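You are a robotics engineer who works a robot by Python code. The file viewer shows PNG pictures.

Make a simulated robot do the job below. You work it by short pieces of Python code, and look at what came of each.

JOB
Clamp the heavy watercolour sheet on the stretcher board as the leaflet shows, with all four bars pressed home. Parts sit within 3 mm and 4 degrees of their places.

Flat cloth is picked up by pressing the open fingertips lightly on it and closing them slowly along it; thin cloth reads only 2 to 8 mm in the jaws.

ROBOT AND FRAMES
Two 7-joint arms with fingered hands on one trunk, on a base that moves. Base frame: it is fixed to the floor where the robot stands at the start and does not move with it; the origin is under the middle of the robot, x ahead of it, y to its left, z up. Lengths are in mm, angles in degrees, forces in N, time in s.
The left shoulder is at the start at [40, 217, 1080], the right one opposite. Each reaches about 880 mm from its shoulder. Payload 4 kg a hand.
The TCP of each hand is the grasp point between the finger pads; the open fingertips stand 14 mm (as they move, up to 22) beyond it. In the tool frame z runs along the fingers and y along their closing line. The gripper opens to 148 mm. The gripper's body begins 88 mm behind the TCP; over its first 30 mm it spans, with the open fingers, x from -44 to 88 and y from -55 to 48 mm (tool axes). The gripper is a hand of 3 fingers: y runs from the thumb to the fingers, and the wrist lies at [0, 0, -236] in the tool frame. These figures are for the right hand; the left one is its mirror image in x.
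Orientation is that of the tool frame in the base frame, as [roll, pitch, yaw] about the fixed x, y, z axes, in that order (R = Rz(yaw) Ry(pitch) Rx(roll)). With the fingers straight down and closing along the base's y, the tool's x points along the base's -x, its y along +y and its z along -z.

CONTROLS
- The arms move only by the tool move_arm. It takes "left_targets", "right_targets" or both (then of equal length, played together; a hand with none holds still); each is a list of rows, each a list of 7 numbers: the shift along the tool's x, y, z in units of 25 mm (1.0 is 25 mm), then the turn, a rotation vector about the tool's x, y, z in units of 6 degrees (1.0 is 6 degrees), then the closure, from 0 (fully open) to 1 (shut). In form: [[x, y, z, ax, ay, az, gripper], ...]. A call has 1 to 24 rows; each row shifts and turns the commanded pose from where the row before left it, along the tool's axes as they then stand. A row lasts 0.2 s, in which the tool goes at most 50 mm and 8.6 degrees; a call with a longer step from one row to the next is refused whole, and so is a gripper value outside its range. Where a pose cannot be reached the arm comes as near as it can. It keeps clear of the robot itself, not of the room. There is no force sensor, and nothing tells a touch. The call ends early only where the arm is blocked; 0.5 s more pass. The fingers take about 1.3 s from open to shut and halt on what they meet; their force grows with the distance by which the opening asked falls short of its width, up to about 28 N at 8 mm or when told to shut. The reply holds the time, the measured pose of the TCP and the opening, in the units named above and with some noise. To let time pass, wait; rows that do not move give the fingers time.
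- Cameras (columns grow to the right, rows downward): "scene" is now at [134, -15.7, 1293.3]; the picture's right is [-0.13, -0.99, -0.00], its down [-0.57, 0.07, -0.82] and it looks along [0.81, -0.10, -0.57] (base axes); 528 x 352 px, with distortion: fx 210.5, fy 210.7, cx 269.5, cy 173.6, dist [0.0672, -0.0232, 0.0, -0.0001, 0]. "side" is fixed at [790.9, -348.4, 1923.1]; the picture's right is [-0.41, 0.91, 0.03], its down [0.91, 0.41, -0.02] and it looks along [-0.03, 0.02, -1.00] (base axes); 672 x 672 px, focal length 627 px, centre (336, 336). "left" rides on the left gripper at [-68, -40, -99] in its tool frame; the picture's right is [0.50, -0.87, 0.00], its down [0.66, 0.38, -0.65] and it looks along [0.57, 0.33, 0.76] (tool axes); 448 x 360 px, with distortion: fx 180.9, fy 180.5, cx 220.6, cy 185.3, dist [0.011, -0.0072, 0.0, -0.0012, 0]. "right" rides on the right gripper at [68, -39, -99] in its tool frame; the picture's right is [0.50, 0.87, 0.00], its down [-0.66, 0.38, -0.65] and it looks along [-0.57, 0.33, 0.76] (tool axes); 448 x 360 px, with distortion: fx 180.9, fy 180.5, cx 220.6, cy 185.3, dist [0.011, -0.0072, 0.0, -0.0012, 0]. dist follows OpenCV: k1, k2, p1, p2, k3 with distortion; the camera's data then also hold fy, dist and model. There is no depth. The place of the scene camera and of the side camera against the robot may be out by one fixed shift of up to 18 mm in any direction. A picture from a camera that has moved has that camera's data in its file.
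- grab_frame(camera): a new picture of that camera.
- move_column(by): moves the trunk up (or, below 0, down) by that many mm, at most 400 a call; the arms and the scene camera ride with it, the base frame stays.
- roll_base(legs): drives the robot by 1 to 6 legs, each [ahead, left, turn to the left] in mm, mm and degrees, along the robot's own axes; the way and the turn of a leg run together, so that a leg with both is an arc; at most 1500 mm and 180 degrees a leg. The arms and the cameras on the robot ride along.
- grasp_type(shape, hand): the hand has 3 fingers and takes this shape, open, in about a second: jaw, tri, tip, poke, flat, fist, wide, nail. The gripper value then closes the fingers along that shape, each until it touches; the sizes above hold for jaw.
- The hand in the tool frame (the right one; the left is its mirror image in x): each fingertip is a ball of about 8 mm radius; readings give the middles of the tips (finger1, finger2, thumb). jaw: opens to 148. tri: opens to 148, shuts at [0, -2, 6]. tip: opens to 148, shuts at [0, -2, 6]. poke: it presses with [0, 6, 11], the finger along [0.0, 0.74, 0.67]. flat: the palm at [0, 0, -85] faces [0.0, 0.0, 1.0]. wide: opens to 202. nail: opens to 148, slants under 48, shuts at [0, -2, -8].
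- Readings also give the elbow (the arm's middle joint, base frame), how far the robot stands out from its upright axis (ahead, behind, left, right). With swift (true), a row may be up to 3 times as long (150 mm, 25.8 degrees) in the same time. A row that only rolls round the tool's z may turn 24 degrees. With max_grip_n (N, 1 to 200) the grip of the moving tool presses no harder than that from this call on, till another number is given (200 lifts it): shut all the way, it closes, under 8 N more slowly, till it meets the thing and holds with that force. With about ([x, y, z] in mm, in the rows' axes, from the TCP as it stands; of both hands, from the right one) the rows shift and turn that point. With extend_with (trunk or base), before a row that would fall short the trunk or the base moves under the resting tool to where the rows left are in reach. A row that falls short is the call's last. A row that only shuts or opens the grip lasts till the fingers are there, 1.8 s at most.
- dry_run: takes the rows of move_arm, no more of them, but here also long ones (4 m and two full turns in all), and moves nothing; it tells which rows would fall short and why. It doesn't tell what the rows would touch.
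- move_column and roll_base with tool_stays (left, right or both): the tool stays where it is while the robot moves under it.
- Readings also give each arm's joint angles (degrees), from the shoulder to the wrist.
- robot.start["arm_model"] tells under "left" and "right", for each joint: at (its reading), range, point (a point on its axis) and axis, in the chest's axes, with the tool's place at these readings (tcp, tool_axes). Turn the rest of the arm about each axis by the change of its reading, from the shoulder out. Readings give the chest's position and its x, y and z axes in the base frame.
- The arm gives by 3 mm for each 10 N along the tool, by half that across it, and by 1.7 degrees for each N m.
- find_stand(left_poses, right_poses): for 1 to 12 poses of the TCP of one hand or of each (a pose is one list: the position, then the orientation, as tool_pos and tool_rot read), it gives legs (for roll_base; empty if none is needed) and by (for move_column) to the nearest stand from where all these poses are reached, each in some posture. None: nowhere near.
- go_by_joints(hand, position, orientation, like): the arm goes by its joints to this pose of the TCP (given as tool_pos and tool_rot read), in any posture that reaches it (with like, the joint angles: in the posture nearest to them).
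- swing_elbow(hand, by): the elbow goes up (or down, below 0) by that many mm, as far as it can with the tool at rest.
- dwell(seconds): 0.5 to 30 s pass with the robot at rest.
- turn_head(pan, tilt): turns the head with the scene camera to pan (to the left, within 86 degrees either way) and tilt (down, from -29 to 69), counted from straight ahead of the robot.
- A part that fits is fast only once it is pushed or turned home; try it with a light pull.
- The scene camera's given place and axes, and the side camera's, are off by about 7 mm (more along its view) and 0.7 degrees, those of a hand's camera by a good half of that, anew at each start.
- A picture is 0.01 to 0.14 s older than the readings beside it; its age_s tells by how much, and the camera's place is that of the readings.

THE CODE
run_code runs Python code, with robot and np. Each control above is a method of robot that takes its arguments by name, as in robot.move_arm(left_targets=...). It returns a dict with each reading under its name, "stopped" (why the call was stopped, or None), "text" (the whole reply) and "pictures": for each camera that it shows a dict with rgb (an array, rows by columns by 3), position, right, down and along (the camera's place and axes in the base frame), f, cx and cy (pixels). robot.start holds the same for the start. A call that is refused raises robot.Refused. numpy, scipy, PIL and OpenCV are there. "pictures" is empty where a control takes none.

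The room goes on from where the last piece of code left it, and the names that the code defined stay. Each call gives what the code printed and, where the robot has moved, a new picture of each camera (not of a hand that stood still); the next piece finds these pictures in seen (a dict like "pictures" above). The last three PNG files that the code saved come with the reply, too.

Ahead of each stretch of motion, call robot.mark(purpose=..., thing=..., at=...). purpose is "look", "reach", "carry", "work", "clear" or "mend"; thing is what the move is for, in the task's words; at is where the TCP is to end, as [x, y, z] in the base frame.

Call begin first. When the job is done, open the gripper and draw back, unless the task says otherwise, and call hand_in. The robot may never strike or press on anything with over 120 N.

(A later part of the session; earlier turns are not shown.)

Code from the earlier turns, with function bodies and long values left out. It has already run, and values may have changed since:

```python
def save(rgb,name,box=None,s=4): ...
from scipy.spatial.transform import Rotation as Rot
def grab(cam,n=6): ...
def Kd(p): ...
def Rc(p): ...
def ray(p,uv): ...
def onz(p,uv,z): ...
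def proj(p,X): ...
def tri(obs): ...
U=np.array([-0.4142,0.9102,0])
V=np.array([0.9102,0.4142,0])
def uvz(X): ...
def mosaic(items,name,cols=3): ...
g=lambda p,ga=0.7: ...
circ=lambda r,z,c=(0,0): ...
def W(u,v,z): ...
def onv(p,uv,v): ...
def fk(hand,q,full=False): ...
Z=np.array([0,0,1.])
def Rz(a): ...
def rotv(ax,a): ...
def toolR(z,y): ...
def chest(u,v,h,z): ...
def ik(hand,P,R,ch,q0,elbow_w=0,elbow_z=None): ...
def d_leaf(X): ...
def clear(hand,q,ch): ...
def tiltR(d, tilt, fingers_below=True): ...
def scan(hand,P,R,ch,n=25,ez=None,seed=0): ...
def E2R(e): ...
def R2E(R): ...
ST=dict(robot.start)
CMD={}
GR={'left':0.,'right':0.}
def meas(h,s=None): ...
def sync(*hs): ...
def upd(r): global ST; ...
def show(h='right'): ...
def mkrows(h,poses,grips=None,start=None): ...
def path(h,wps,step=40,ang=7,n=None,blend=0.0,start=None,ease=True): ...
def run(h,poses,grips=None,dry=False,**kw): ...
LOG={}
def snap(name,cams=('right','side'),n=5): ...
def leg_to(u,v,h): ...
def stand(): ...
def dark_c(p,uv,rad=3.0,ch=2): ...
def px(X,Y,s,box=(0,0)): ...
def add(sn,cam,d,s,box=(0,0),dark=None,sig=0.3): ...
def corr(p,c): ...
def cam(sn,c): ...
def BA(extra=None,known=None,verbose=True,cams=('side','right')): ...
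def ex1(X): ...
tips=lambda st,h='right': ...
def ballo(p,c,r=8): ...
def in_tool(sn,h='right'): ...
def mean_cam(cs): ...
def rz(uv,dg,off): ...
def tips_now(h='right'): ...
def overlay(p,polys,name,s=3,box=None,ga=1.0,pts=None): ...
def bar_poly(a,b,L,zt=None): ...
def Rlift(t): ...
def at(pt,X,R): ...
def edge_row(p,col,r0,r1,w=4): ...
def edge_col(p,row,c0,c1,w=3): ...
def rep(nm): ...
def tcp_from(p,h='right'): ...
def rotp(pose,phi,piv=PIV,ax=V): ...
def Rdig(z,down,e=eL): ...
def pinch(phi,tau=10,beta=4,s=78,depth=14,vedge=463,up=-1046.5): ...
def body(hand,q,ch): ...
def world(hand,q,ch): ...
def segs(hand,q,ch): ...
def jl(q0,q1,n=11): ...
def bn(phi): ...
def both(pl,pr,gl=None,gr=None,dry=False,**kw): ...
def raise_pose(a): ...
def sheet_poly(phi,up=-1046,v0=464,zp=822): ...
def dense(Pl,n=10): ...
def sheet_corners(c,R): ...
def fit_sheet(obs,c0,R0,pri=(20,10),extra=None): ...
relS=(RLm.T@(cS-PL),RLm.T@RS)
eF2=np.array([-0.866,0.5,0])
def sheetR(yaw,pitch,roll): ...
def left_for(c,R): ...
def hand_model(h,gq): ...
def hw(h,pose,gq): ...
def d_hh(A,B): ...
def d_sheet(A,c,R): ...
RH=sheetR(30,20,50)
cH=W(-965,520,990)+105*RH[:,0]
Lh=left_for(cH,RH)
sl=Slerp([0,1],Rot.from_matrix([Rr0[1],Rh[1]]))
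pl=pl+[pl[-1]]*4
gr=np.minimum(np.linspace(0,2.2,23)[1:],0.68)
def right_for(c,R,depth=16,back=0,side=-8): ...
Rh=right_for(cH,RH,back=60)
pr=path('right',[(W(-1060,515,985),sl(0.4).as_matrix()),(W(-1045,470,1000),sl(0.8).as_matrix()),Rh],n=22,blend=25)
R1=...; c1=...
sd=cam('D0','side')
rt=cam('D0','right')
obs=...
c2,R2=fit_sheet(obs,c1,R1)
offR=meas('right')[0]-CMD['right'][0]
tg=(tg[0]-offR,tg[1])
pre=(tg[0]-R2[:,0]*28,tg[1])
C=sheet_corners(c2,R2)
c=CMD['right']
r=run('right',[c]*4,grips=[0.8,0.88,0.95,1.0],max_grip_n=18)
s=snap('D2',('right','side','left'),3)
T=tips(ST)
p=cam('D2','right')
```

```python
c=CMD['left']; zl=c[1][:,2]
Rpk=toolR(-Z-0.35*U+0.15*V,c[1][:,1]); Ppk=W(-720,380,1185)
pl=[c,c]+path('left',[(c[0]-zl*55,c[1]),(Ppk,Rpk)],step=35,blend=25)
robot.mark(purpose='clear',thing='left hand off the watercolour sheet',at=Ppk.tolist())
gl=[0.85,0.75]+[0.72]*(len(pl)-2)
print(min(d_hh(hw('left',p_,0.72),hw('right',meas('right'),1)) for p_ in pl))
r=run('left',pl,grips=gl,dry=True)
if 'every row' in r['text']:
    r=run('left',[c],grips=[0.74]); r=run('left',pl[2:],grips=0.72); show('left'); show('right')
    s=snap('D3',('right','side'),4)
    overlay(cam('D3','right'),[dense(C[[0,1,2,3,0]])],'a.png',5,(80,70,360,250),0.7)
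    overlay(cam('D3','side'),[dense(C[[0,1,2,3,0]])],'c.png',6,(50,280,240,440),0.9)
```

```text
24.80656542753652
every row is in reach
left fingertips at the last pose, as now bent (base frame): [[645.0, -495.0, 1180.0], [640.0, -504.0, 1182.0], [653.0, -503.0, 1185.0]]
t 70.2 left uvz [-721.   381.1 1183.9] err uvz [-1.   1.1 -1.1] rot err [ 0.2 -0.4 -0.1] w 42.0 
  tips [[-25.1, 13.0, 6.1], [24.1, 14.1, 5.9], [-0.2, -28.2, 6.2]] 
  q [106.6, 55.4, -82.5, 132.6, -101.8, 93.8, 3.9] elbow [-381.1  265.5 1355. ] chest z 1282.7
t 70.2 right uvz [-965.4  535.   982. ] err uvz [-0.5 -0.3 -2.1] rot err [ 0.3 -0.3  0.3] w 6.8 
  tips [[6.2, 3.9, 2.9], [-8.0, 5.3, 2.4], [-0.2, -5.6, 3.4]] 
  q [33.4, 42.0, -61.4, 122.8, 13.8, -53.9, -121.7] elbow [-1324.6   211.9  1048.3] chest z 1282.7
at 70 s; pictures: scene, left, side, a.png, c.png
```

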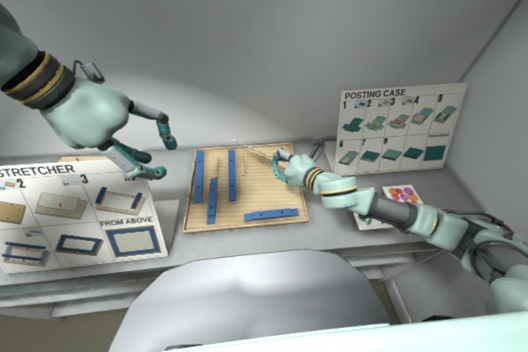

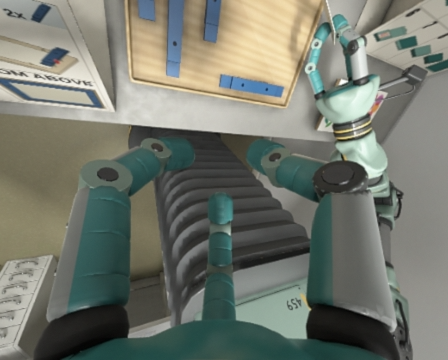

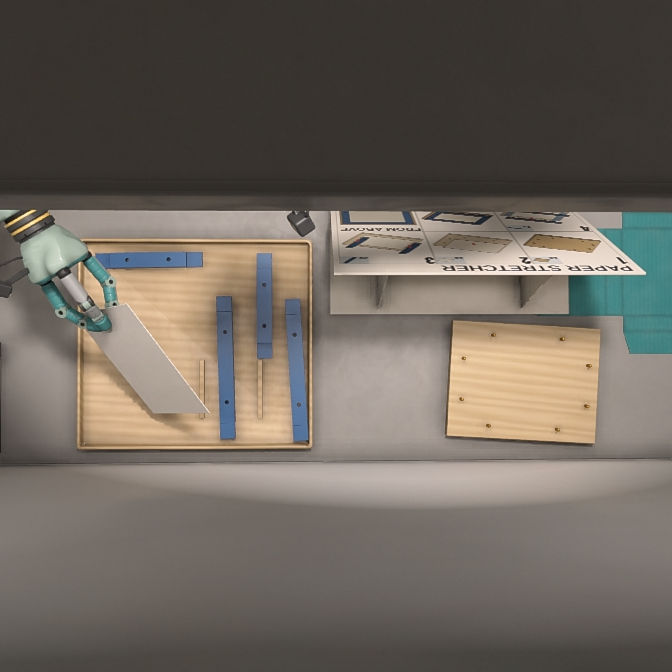

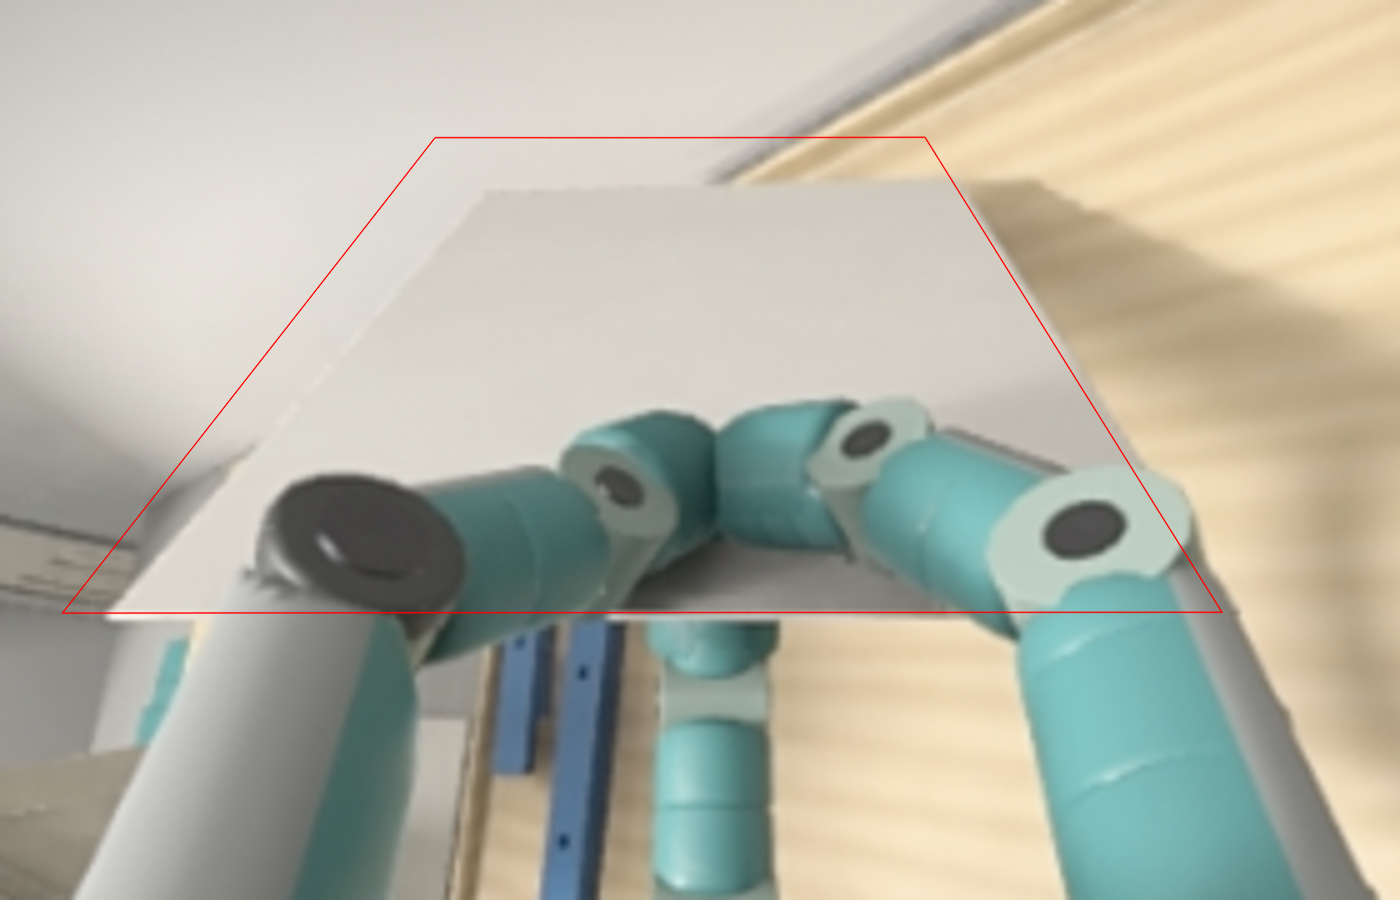

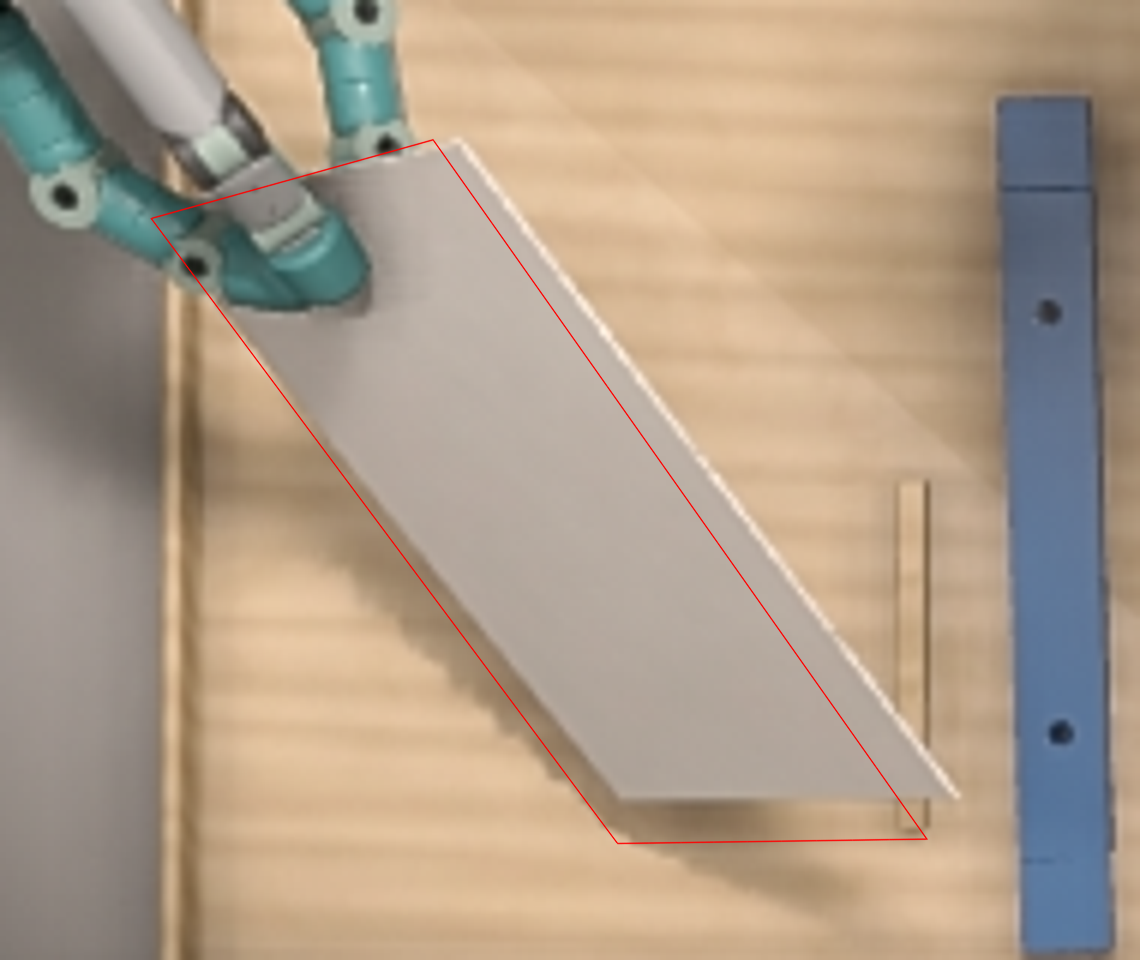

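```python
sd=cam('D3','side'); rt=cam('D3','right')
obs=[(sd,1,px(460,139,6,(50,280)),.4),(sd,2,px(960,798,6,(50,280)),.4),(sd,3,px(621,799,6,(50,280)),.4),(rt,1,px(105,617,5,(80,70)),.6),(rt,2,px(485,191,5,(80,70)),.7),(rt,3,px(963,182,5,(80,70)),.7),(rt,(0,1),[px(650,619,5,(80,70)),px(950,619,5,(80,70))],.5)]
c3,R3=fit_sheet(obs,c2,R2); print(R2.T@(c3-c2),np.degrees(Rot.from_matrix(R2.T@R3).as_rotvec()))
P,R=tcp_from(LOG['D3']['right']); relR=(R.T@(c3-P),R.T@R3)
def hand_for(c,R): Rl=R@relR[1].T; return (c-Rl@relR[0],Rl)
def sheet_of(pose): return pose[0]+pose[1]@relR[0],pose[1]@relR[1]
Rm=sheetR(72,20,0); mid=hand_for(W(-785,590,970)+105*Rm[:,0],Rm); print(uvz(mid[0]),uvz(sheet_corners(*sheet_of(mid))))
q=ST['right_joint angles']; ch=(np.array(ST['chest position']),np.array(ST['chest axes']).T)
p1=path('right',[mid],step=25)
for p_ in p1[::3]+[mid]:
    q,e=ik('right',*p_,ch,q); print(q,round(e,1),clear('right',q,ch),uvz(sheet_corners(*sheet_of(p_)))[:,1].max().round(),sheet_corners(*sheet_of(p_))[:,2].min().round())
ql=ST['left_joint angles']
for t in(0.25,0.5,0.75,1):
    c_=chest(-881+t*136,t*10,55*t,1281); q,e=ik('right',*mid,c_,q); print('roll',q,round(e,1),clear('right',q,c_),'left',clear('left',ql,c_),int(np.linalg.norm(segs('left',ql,c_)[8:,None]-segs('right',q,c_)[None],axis=2).min()))
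Rb=sheetR(86.7,26,0); pre=hand_for(W(-375,628,945)+105*Rb[:,0],Rb); Rb=sheetR(86.7,10,0)
for p_ in path('right',[pre],start=mid,n=6)+[(W(-372,632,865),pre[1])]:
    q,e=ik('right',*p_,c_,q); print(q,round(e,1),clear('right',q,c_))
```

```text
fit cost 7.6 sd [0.24, 0.35, 0.37, 0.24, 0.2, 0.16]
[ 0.4 -6.2 -9.2] [-2.5  4.  -3. ]
[-772.9  601.8  969. ] [[-807.9  660.4  970. ]
 [-762.2  519.6  970. ]
 [-574.5  580.6  898.2]
 [-620.2  721.4  898.2]]
[  35.2   41.6  -63.2  120.    12.5  -49.4 -125. ] 0.0 {'up': 666, 'fore': 459, 'hand': 376, 'wall': 417, 'elbow': [-1319.0, 219.0, 1054.0]} 693.0 854.0
[  44.6   38.6  -73.8  108.2    4.6  -27.7 -139.5] 0.0 {'up': 659, 'fore': 438, 'hand': 341, 'wall': 372, 'elbow': [-1302.0, 259.0, 1074.0]} 717.0 874.0
[  55.6   32.4  -85.2   93.5   -4.4   -6.1 -150. ] 0.0 {'up': 639, 'fore': 415, 'hand': 308, 'wall': 315, 'elbow': [-1267.0, 309.0, 1103.0]} 727.0 889.0
[  63.6   22.3  -92.5   74.8  -15.2   16.7 -160.3] 0.0 {'up': 594, 'fore': 387, 'hand': 277, 'wall': 248, 'elbow': [-1207.0, 353.0, 1128.0]} 724.0 897.0
[  65.6   18.   -94.    67.   -18.8   25.1 -164.7] 0.0 {'up': 569, 'fore': 377, 'hand': 267, 'wall': 226, 'elbow': [-1181.0, 364.0, 1135.0]} 721.0 898.0
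roll [  59.5   41.8  -87.3   84.7  -15.9   17.4 -165.3] 0.0 {'up': 565, 'fore': 377, 'hand': 267, 'wall': 225, 'elbow': [-1201.0, 390.0, 1136.0]} left {'up': 431, 'fore': 376, 'hand': 247, 'wall': 497, 'elbow': [-298.0, 135.0, 1352.0]} 390
roll [  38.7   63.   -66.9   97.1  -13.6   15.9 -170. ] 0.0 {'up': 523, 'fore': 377, 'hand': 267, 'wall': 225, 'elbow': [-1204.0, 398.0, 1142.0]} left {'up': 542, 'fore': 425, 'hand': 301, 'wall': 576, 'elbow': [-248.0, 4.0, 1352.0]} 489
roll [ -24.4   68.4   -2.9  104.   -20.8   21.5 -170. ] 0.0 {'up': 460, 'fore': 377, 'hand': 267, 'wall': 225, 'elbow': [-1189.0, 381.0, 1147.0]} left {'up': 602, 'fore': 490, 'hand': 372, 'wall': 666, 'elbow': [-231.0, -128.0, 1352.0]} 512
roll [ -59.4   49.7   36.2  104.8  -32.1   34.6 -170. ] 0.0 {'up': 393, 'fore': 377, 'hand': 267, 'wall': 225, 'elbow': [-1150.0, 343.0, 1148.0]} left {'up': 636, 'fore': 567, 'hand': 451, 'wall': 762, 'elbow': [-245.0, -252.0, 1352.0]} 512
[ -53.6   55.2   29.1  106.2  -30.9   27.  -166. ] 0.0 {'up': 392, 'fore': 332, 'hand': 230, 'wall': 214, 'elbow': [-1130.0, 379.0, 1144.0]}
[ -34.1   64.7    8.4  105.1  -29.3   16.  -158.7] 0.0 {'up': 378, 'fore': 255, 'hand': 180, 'wall': 194, 'elbow': [-1077.0, 446.0, 1140.0]}
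[   0.9   68.1  -25.9   99.3  -34.7   10.3 -146.7] 0.0 {'up': 342, 'fore': 190, 'hand': 162, 'wall': 174, 'elbow': [-1004.0, 499.0, 1135.0]}
[  32.3   62.1  -54.8   88.4  -44.    10.9 -134.7] 0.0 {'up': 285, 'fore': 154, 'hand': 155, 'wall': 153, 'elbow': [-919.0, 531.0, 1130.0]}
[  44.2   54.   -63.4   77.4  -48.5   15.7 -132.2] 0.0 {'up': 234, 'fore': 139, 'hand': 162, 'wall': 139, 'elbow': [-854.0, 538.0, 1123.0]}
[  47.6   49.8  -64.9   71.5  -49.8   18.8 -133. ] 0.0 {'up': 207, 'fore': 131, 'hand': 168, 'wall': 133, 'elbow': [-824.0, 537.0, 1120.0]}
[  37.    41.8  -52.3   59.2  -46.6   26.9 -153. ] 0.0 {'up': 189, 'fore': 139, 'hand': 201, 'wall': 137, 'elbow': [-811.0, 502.0, 1064.0]}
at 70 s; pictures: none, as the robot has not moved
```

```python
def sim(h,poses,chs,q,every=1,pr=True):
    out=[]
    for i,p_ in enumerate(poses):
        c_=chs[i] if isinstance(chs,list) else chs
        q,e=ik(h,*p_,c_,q); out.append(q)
        if pr and (i%every==0 or i==len(poses)-1): print('  ',q,round(e,1),clear(h,q,c_))
    return q
for ez,yawm,pm,um,st in [(1200,62,16,-760,(-740,10,48)),(1230,68,18,-720,(-720,10,50))]:
    print(ez,yawm,pm,um,st)
    q,e=ik('right',*CMD['right'],ch,ST['right_joint angles'],elbow_z=ez); q,e=ik('right',*CMD['right'],ch,q,elbow_z=ez); print('  ',q,clear('right',q,ch))
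    Rm=sheetR(yawm,pm,0); mid=hand_for(W(um,580,960)+105*Rm[:,0],Rm); print(uvz(sheet_corners(*sheet_of(mid))).round().tolist())
    q=sim('right',path('right',[mid],n=10),ch,q,3)
    chs=[chest(-881+t*(st[0]+881),t*st[1],st[2]*t,1281) for t in np.linspace(0,1,9)[1:]]
    print(' roll'); q=sim('right',[mid]*8,chs,q,2)
    Rb=sheetR(86.7,26,0); pre=hand_for(W(-375,628,945)+105*Rb[:,0],Rb)
    print(' reach'); q=sim('right',path('right',[pre,(W(-372,632,865),pre[1])],start=mid,n=12),chs[-1],q,2)
```

```text
1200 62 16 -760 (-740, 10, 48)
   [  75.6   42.2 -117.6  121.8   -4.5  -63.   -68.3] {'up': 665, 'fore': 463, 'hand': 382, 'wall': 424, 'elbow': [-1322.0, 316.0, 1199.0]}
[[-795.0, 645.0, 960.0], [-725.0, 515.0, 960.0], [-547.0, 609.0, 902.0], [-617.0, 740.0, 902.0]]
   [  75.6   40.4 -118.4  119.8   -7.9  -61.2  -69.5] 0.0 {'up': 663, 'fore': 455, 'hand': 372, 'wall': 418, 'elbow': [-1313.0, 323.0, 1197.0]}
   [  76.7   30.4 -122.4  106.4  -27.4  -50.2  -72.9] 0.0 {'up': 637, 'fore': 412, 'hand': 317, 'wall': 374, 'elbow': [-1259.0, 356.0, 1193.0]}
   [  77.9   19.4 -125.4   89.3  -52.6  -38.7  -67.3] 0.0 {'up': 586, 'fore': 369, 'hand': 267, 'wall': 317, 'elbow': [-1195.0, 382.0, 1193.0]}
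   [  79.5   10.  -130.1   74.9  -74.3  -36.2  -52. ] 0.0 {'up': 530, 'fore': 339, 'hand': 238, 'wall': 273, 'elbow': [-1137.0, 395.0, 1199.0]}
 roll
   [  80.4   19.9 -130.7   82.6  -69.1  -38.7  -58.1] 0.0 {'up': 532, 'fore': 339, 'hand': 238, 'wall': 273, 'elbow': [-1140.0, 414.0, 1206.0]}
   [  81.4   39.7 -133.6   95.8  -64.2  -44.9  -65.1] 0.0 {'up': 517, 'fore': 339, 'hand': 238, 'wall': 273, 'elbow': [-1137.0, 449.0, 1219.0]}
   [  81.5   59.7 -137.9  105.2  -66.5  -50.5  -66.1] 0.0 {'up': 481, 'fore': 339, 'hand': 238, 'wall': 273, 'elbow': [-1126.0, 470.0, 1232.0]}
   [  80.5   80.1 -142.7  110.3  -74.2  -55.5  -62.1] 0.0 {'up': 431, 'fore': 339, 'hand': 238, 'wall': 273, 'elbow': [-1106.0, 477.0, 1246.0]}
   [  78.7   89.9 -144.5  111.1  -78.9  -58.7  -58.1] 0.0 {'up': 404, 'fore': 339, 'hand': 238, 'wall': 273, 'elbow': [-1090.0, 476.0, 1255.0]}
 reach
   [  79.6   87.1 -143.7  111.   -77.2  -56.3  -60.2] 0.0 {'up': 399, 'fore': 319, 'hand': 221, 'wall': 264, 'elbow': [-1075.0, 487.0, 1253.0]}
   [  82.6   75.8 -141.   107.9  -71.3  -49.1  -64.6] 0.0 {'up': 373, 'fore': 245, 'hand': 172, 'wall': 233, 'elbow': [-1012.0, 525.0, 1246.0]}
   [  84.6   63.5 -138.7  100.2  -69.6  -42.5  -62.5] 0.0 {'up': 332, 'fore': 182, 'hand': 153, 'wall': 201, 'elbow': [-936.0, 551.0, 1244.0]}
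   [  85.6   50.5 -137.8   87.4  -76.1  -36.8  -50.6] 0.0 {'up': 278, 'fore': 145, 'hand': 147, 'wall': 169, 'elbow': [-852.0, 560.0, 1242.0]}
   [  85.9   34.9 -142.4   67.7  -89.6  -37.7  -24.2] 0.0 {'up': 207, 'fore': 124, 'hand': 164, 'wall': 137, 'elbow': [-756.0, 546.0, 1238.0]}
   [  75.7   29.6 -141.9   54.   -91.4  -44.2  -17.1] 0.0 {'up': 148, 'fore': 102, 'hand': 195, 'wall': 137, 'elbow': [-734.0, 526.0, 1180.0]}
   [  73.5   28.7 -141.7   51.1  -91.5  -45.5  -15.8] 0.0 {'up': 137, 'fore': 99, 'hand': 201, 'wall': 137, 'elbow': [-732.0, 521.0, 1167.0]}
1230 68 18 -720 (-720, 10, 50)
   [  82.9   38.5 -128.2  121.8   -5.9  -67.   -57.6] {'up': 662, 'fore': 463, 'hand': 382, 'wall': 424, 'elbow': [-1305.0, 336.0, 1229.0]}
[[-748.0, 649.0, 960.0], [-692.0, 511.0, 960.0], [-507.0, 586.0, 895.0], [-563.0, 723.0, 895.0]]
   [  82.8   36.4 -128.9  119.6   -9.3  -65.4  -58.6] 0.0 {'up': 658, 'fore': 454, 'hand': 370, 'wall': 417, 'elbow': [-1294.0, 343.0, 1227.0]}
   [  83.5   24.1 -132.8  104.7  -29.1  -54.6  -60.5] 0.0 {'up': 616, 'fore': 402, 'hand': 303, 'wall': 367, 'elbow': [-1226.0, 378.0, 1225.0]}
   [  84.2   10.5 -136.9   84.5  -55.   -44.   -51.3] 0.0 {'up': 542, 'fore': 347, 'hand': 243, 'wall': 300, 'elbow': [-1143.0, 399.0, 1226.0]}
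   [  84.3   -1.1 -143.3   66.1  -75.7  -43.6  -33.1] 0.0 {'up': 473, 'fore': 309, 'hand': 210, 'wall': 251, 'elbow': [-1071.0, 401.0, 1224.0]}
 roll
   [  86.2    9.4 -143.7   75.8  -70.   -45.8  -41.1] 0.0 {'up': 473, 'fore': 309, 'hand': 210, 'wall': 251, 'elbow': [-1073.0, 427.0, 1235.0]}
   [  88.    31.2 -145.    91.5  -65.6  -49.8  -52.6] 0.0 {'up': 473, 'fore': 309, 'hand': 210, 'wall': 251, 'elbow': [-1074.0, 469.0, 1248.0]}
   [  87.4   55.3 -145.   102.6  -70.4  -50.   -59. ] 0.0 {'up': 452, 'fore': 309, 'hand': 210, 'wall': 251, 'elbow': [-1078.0, 491.0, 1249.0]}
   [  85.    80.2 -145.   108.6  -82.   -49.6  -57.8] 0.0 {'up': 409, 'fore': 309, 'hand': 210, 'wall': 251, 'elbow': [-1073.0, 488.0, 1252.0]}
   [  82.5   91.8 -145.   109.5  -88.9  -51.2  -53.7] 0.0 {'up': 383, 'fore': 309, 'hand': 210, 'wall': 251, 'elbow': [-1061.0, 481.0, 1258.0]}
 reach
   [  83.1   88.9 -144.3  109.3  -86.7  -49.6  -55.5] 0.0 {'up': 378, 'fore': 290, 'hand': 196, 'wall': 243, 'elbow': [-1046.0, 493.0, 1256.0]}
   [  84.4   77.7 -141.5  106.2  -79.8  -44.6  -59.2] 0.0 {'up': 351, 'fore': 224, 'hand': 161, 'wall': 216, 'elbow': [-984.0, 530.0, 1250.0]}
   [  85.3   66.1 -139.    99.1  -77.5  -39.9  -57.1] 0.0 {'up': 312, 'fore': 171, 'hand': 151, 'wall': 189, 'elbow': [-913.0, 555.0, 1247.0]}
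   [  85.9   53.9 -138.1   87.9  -81.7  -36.2  -46.9] 0.0 {'up': 264, 'fore': 142, 'hand': 149, 'wall': 161, 'elbow': [-835.0, 564.0, 1245.0]}
   [  86.1   40.  -141.2   71.1  -91.4  -37.1  -26.1] 0.0 {'up': 205, 'fore': 128, 'hand': 167, 'wall': 134, 'elbow': [-748.0, 555.0, 1240.0]}
   [  75.7   36.1 -139.6   60.3  -91.3  -43.5  -22.4] 0.0 {'up': 155, 'fore': 110, 'hand': 195, 'wall': 137, 'elbow': [-733.0, 540.0, 1186.0]}
   [  73.7   35.3 -139.3   57.9  -91.4  -44.8  -21.4] 0.0 {'up': 146, 'fore': 106, 'hand': 201, 'wall': 137, 'elbow': [-731.0, 536.0, 1175.0]}
at 70 s; pictures: none, as the robot has not moved
```

```python
Rm=sheetR(64,17,0); mid=hand_for(W(-750,575,960)+105*Rm[:,0],Rm)
robot.mark(purpose='carry',thing='watercolour sheet to the stretcher board',at=W(-372,630,865).tolist())
r=upd(robot.swing_elbow(hand='right',by=130)); show()
p1=path('right',[mid],step=28,ang=6)
r=run('right',p1,dry=True)
if 'every row' in r['text']:
    r=run('right',p1); show()
    s=snap('E0',('right','side'),4); C=sheet_corners(*sheet_of(tcp_from(s['right'])))
    overlay(cam('E0','right'),[dense(C[[0,1,2,3,0]])],'a.png',4,(60,0,400,250),0.8)
```

```text
t 72.2 right uvz [-965.1  534.7  982.3] err uvz [-0.2 -0.7 -1.8] rot err [ 0.3 -0.3  0.3] w 6.8 
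  tips [[6.2, 3.9, 2.9], [-8.0, 5.3, 2.4], [-0.2, -5.6, 3.4]] 
  q [70.8, 43.9, -111.2, 123.1, -3.1, -62.0, -74.3] elbow [-1329.    304.9  1178.2] chest z 1281.8
every row is in reach
right fingertips at the last pose, as now bent (base frame): [[848.0, -426.0, 961.0], [841.0, -429.0, 949.0], [837.0, -426.0, 961.0]]
t 75.8 right uvz [-741.5  586.9  957.8] err uvz [-1.9 -1.4 -2. ] rot err [-0.1  0.1  0.3] w 6.8 
  tips [[6.2, 3.9, 2.9], [-6.4, 4.7, 2.9], [-0.2, -5.6, 3.4]] 
  q [74.7, 13.3, -117.9, 76.7, -86.4, -23.9, -56.0] elbow [-1155.6   385.7  1169.6] chest z 1280.4
at 76 s; pictures: scene, right, side, a.png
```

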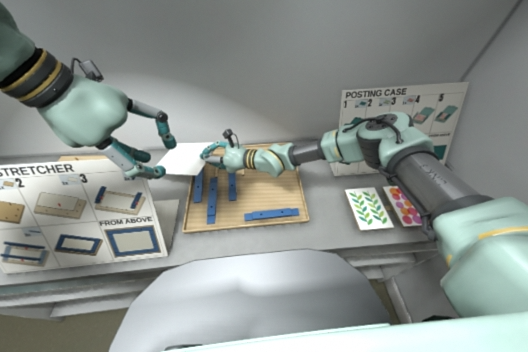

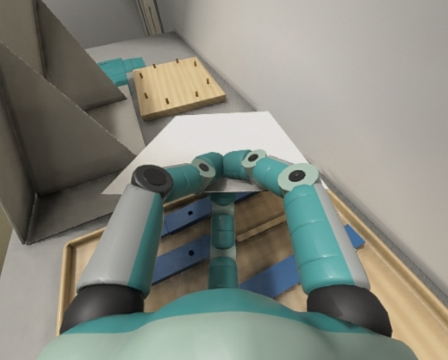

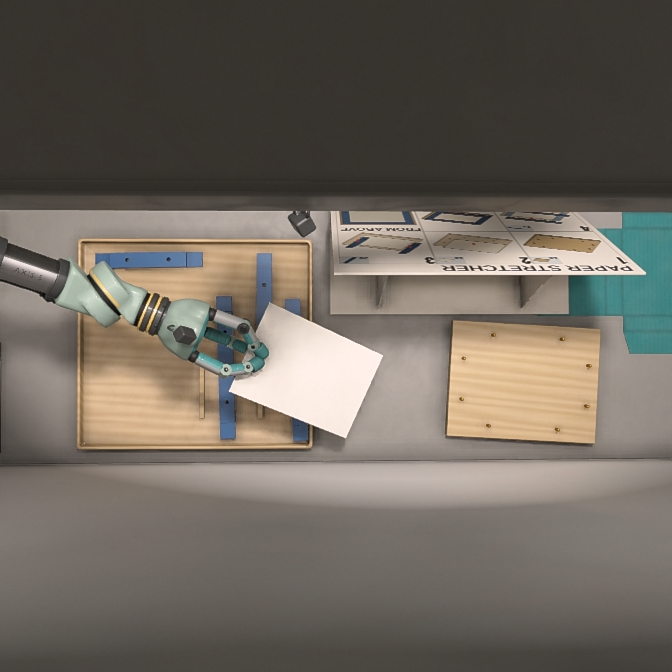

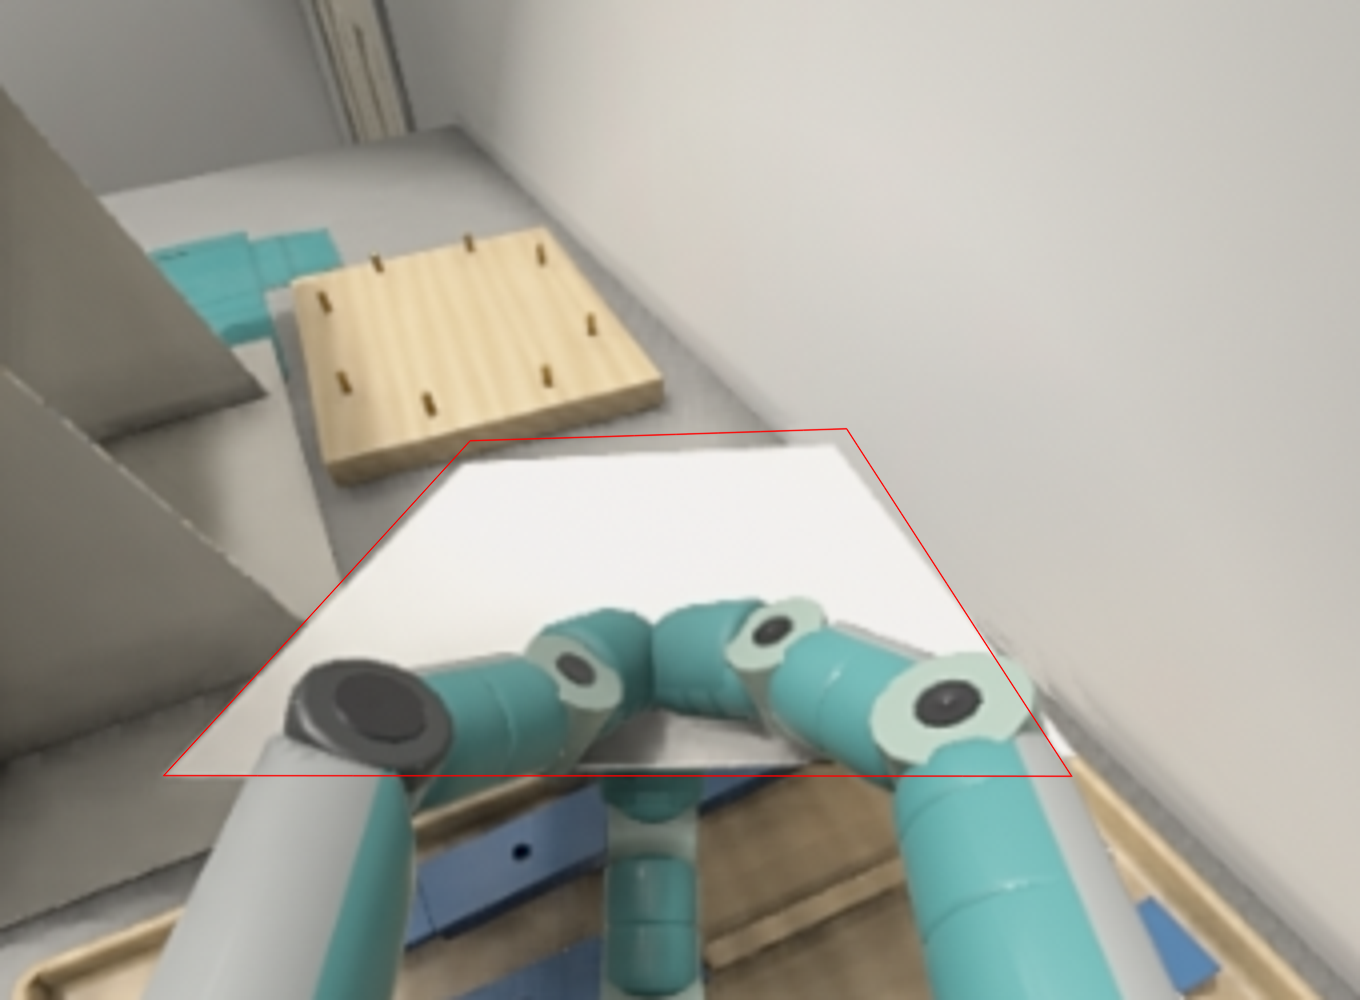

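```python
lg=leg_to(-725,8,52); print(lg)
r=upd(robot.roll_base(legs=[lg],tool_stays='right')); print(stand()); show(); sync(); show('left')
s=snap('E1',('right','side'),5)
mosaic([(g(LOG[k]['right'],0.9),(125,48,235,128),8) for k in('E0','E1')],'a.png',2)
save(LOG['start']['side']['rgb'],'b.png',(436,310,610,454),8)
```

```text
[78.35885124883781, 141.41628841596386, 52.26861199332994]
[-729.7    9.7   52.2]
t 83.8 right uvz [-739.7  587.3  960.9] err uvz [-0.1 -1.1  1.1] rot err [ 0.4 -0.2  0.3] w 6.8 
  tips [[7.1, 3.6, 3.9], [-6.4, 4.7, 2.9], [-0.2, -5.6, 3.4]] 
  q [55.0, 95.3, -125.3, 112.8, -81.4, -62.5, -54.9] elbow [-1064.5   485.2  1270.9] chest z 1279.0
t 83.8 left uvz [-329.4  115.9 1185.6] err uvz [0. 0. 0.] rot err [0. 0. 0.] w 42.0 
  tips [[-25.1, 13.0, 6.1], [24.1, 14.1, 5.9], [-0.2, -28.2, 6.2]] 
  q [107.0, 55.1, -82.4, 132.0, -101.5, 94.2, 3.5] elbow [-217.3 -224.  1349.7] chest z 1279.0
at 84 s; pictures: scene, left, side, a.png, b.png
```

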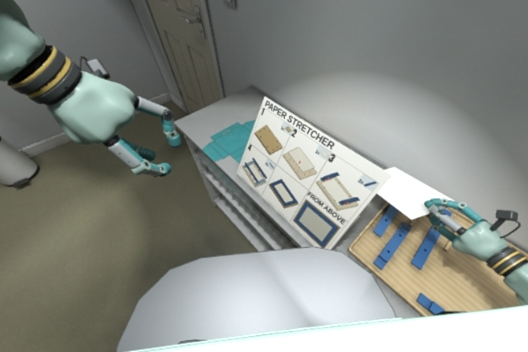

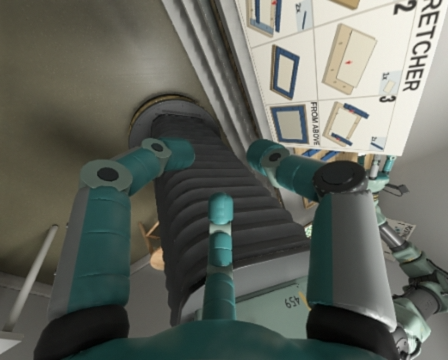

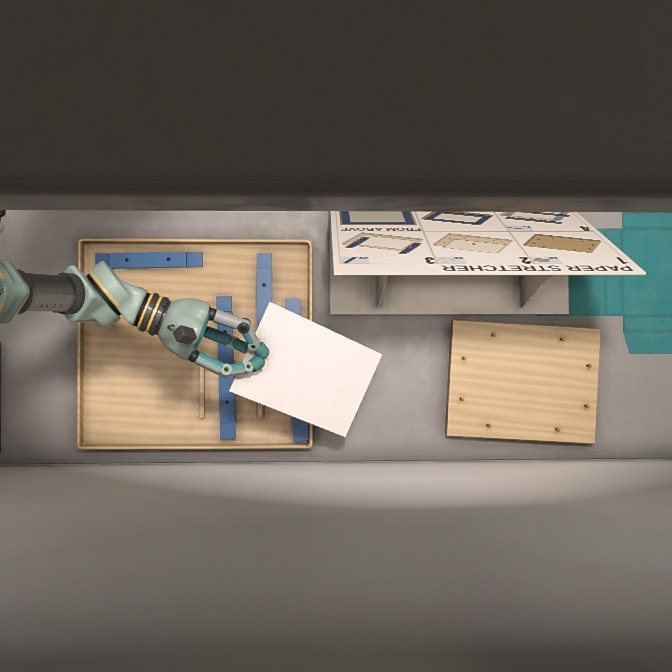

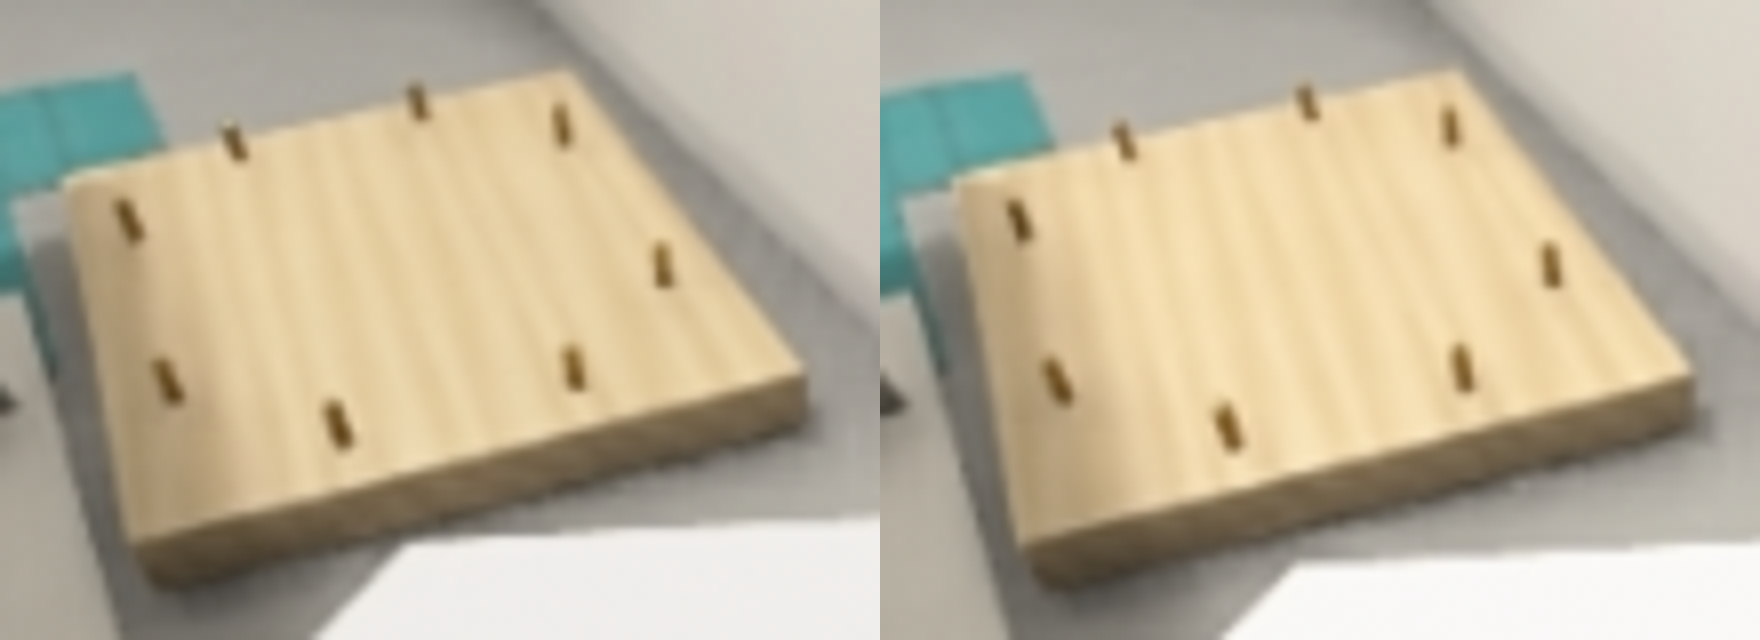

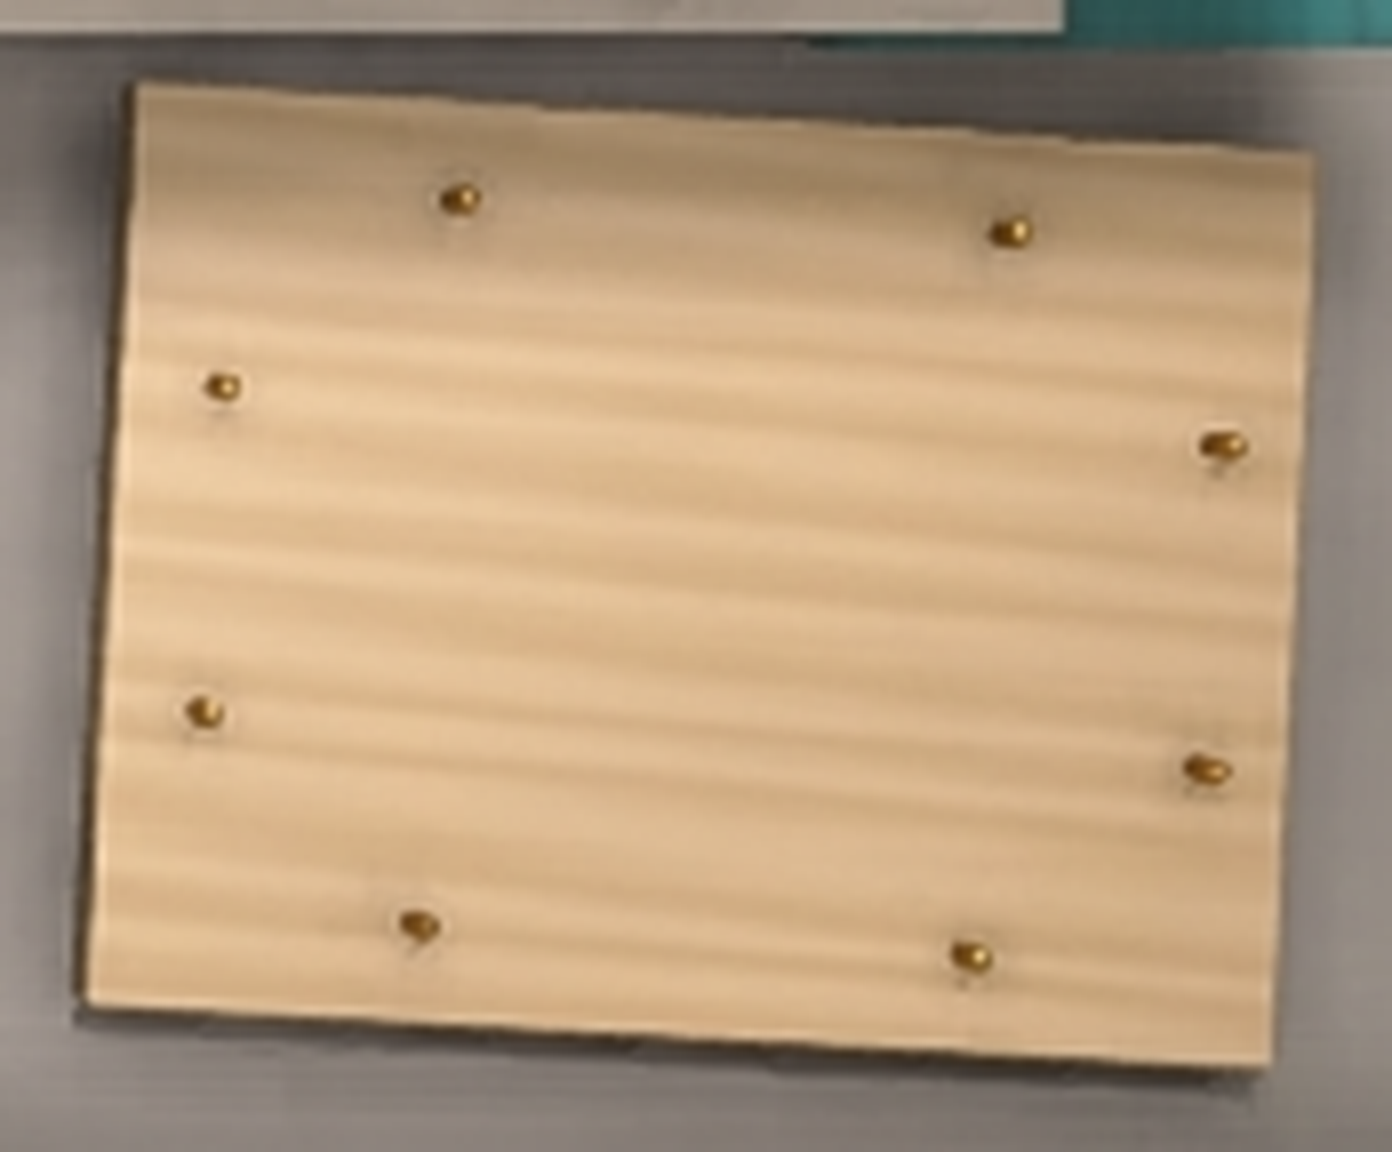

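```python
PEG=dict(pN1=(-60,-78.5),pN2=(60,-78.5),pL1=(109.5,-35),pL2=(109.5,35),pF2=(60,78.5),pF1=(-60,78.5),pR2=(-109.5,35),pR1=(-109.5,-35))
add('start','side',dict(pN1=(461,200),pN2=(1012,232),pL1=(1223,446),pL2=(1207,770),pF2=(971,957),pF1=(420,927),pR2=(205,712),pR1=(223,387)),8,(436,310),4.5,0.2)
add('start','side',dict(bNR=(136,83),bNL=(1316,154),bFL=(1270,1067),bFR=(88,1003)),8,(436,310),None,0.3)
add('E0','right',dict(pN1=(168,382),pN2=(129,221),pL1=(234,143),pL2=(417,104),pF2=(563,125),pF1=(663,266),pR2=(574,368),pR1=(338,425)),8,(125,48),None,0.3)
add('E0','right',dict(bNR=(133,545),bFR=(805,368),bFL=(570,68),bNL=(63,180)),8,(125,48),None,0.4)
add('E1','right',dict(pN1=(178,382),pN2=(139,221),pL1=(245,142),pL2=(427,104),pF2=(571,126),pF1=(671,266),pR2=(583,368),pR1=(348,427)),8,(125,48),None,0.3)
def ex2(X):
    a=np.array([X[n][2] for n in PEG]); b=np.array([X[n][2] for n in('bNR','bNL','bFL','bFR')])
    d=[(np.linalg.norm(X[p]-X[q])-L)/0.25 for p,q,L in[('s1a','s1b',70),('s2a','s2b',70),('l1a','l1b',120),('l2a','l2b',120),('pN1','pN2',120),('pF1','pF2',120),('pL1','pL2',70),('pR1','pR2',70),('bNR','bNL',260),('bFR','bFL',260)]]
    return np.r_[ex1(X),(a-a.mean())/0.2,(b-b.mean())/0.2,d]
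X=BA(ex2)
def board_fit(X):
    A=np.array([X[n][:2] for n in PEG]); B=np.array(list(PEG.values())); c=A.mean(0)
    # board axes: bx along the counter to the left, by toward the wall (a left-handed pair seen from above)
    M=np.linalg.lstsq(B,A-c,rcond=None)[0]; return c,M
c,M=board_fit(X); print(c,np.linalg.norm(M,axis=1).round(4).tolist(),M[0]@M[1])
bx=np.r_[M[0]/np.linalg.norm(M[0])+np.cross(Z,np.r_[M[1],0])[:2]/np.linalg.norm(M[1]),0]; bx/=np.linalg.norm(bx); by=np.cross(bx,Z)
ZB=np.mean([X[n][2] for n in('bNR','bNL','bFL','bFR')]); BC=np.r_[c,ZB]; print(uvz(BC),np.degrees(np.arctan2(bx@V,bx@U)))
for n in list(PEG)+['bNR','bNL','bFL','bFR']: print(n,np.round([(X[n]-BC)@bx,(X[n]-BC)@by,X[n][2]-ZB],1))
save(LOG['E1']['side']['rgb'],'a.png',(215,290,395,450),7)
save(g(LOG['E1']['right'],1.0),'b.png',(85,95,350,215),5)
```

```text
cost 23.06647147873197 118
side [-8.09, -2.48, 6.33, -0.51, 0.32, 0.09] +- [3.17, 5.6, 1.57, 0.3, 0.16, 0.11]
right [-0.75, 2.26, -2.23, -0.18, 0.1, -0.0] +- [0.76, 0.79, 1.42, 0.07, 0.09, 0.1]
bFL [-164.6  744.3  838.6] +- [1.3 1.  1.2]
bFR [-424.1  728.7  838.7] +- [0.9 1.  1.2]
bNL [-153.2  545.5  838.6] +- [1.2 1.  1.2]
bNR [-412.8  530.2  838.6] +- [0.9 0.9 1.2]
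l1a [-798.9  549.9  835.8] +- [0.5 0.6 1.5]
l1b [-795.1  669.8  835.8] +- [0.5 0.7 1.5]
l2a [-679.2  554.5  835.7] +- [0.5 0.7 1.5]
l2b [-671.7  674.2  835.8] +- [0.5 0.7 1.5]
pF1 [-353.9  711.5  845.9] +- [0.9 0.9 1.1]
pF2 [-234.1  719.   845.9] +- [1.1 0.9 1.1]
pL1 [-178.   609.1  845.9] +- [1.1 1.  1.1]
pL2 [-182.4  679.   845.9] +- [1.2 1.  1.1]
pN1 [-344.7  555.6  845.9] +- [0.9 0.9 1.1]
pN2 [-224.9  562.9  845.9] +- [1.1 0.9 1.1]
pR1 [-396.1  595.8  845.9] +- [0.8 0.8 1.1]
pR2 [-400.5  665.7  845.9] +- [0.8 0.8 1.1]
s1a [-966.1  432.7  835.7] +- [0.7 0.6 1.5]
s1b [-896.2  431.4  835.8] +- [0.6 0.6 1.5]
s2a [-731.7  469.   835.7] +- [0.5 0.6 1.5]
s2b [-731.3  539.1  835.8] +- [0.5 0.6 1.5]
shFL [-893.3  676.9  824.3] +- [0.6 0.9 1.5]
shNL [-889.7  466.2  824.2] +- [0.7 0.7 1.5]
shNR [-1037.6   465.    824.3] +- [1.  1.  1.5]
[('A1', 'right', 's1a', [0.37, 0.37]), ('A1', 'right', 'shNL', [-0.35, -0.67]), ('A3', 'right', 'shNL', [0.23, 0.77])]
[699.9   0.6] [0.9981, 0.9965] 0.0012949303961415914
[-289.3  637.3  838.6] 3.457387386401172
pN1 [-60.2 -78.3   7.3]
pN2 [ 59.8 -78.2   7.3]
pL1 [109.4 -34.9   7.2]
pL2 [109.2  35.1   7.2]
pF2 [60.  78.2  7.3]
pF1 [-60.   78.    7.2]
pR2 [-109.2   35.1    7.3]
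pR1 [-109.1  -35.     7.3]
bNR [-129.7  -99.5   -0. ]
bNL [130.3 -99.8  -0. ]
bFL [131.   99.3   0. ]
bFR [-129.    99.3    0. ]
at 84 s; pictures: a.png, b.png
```

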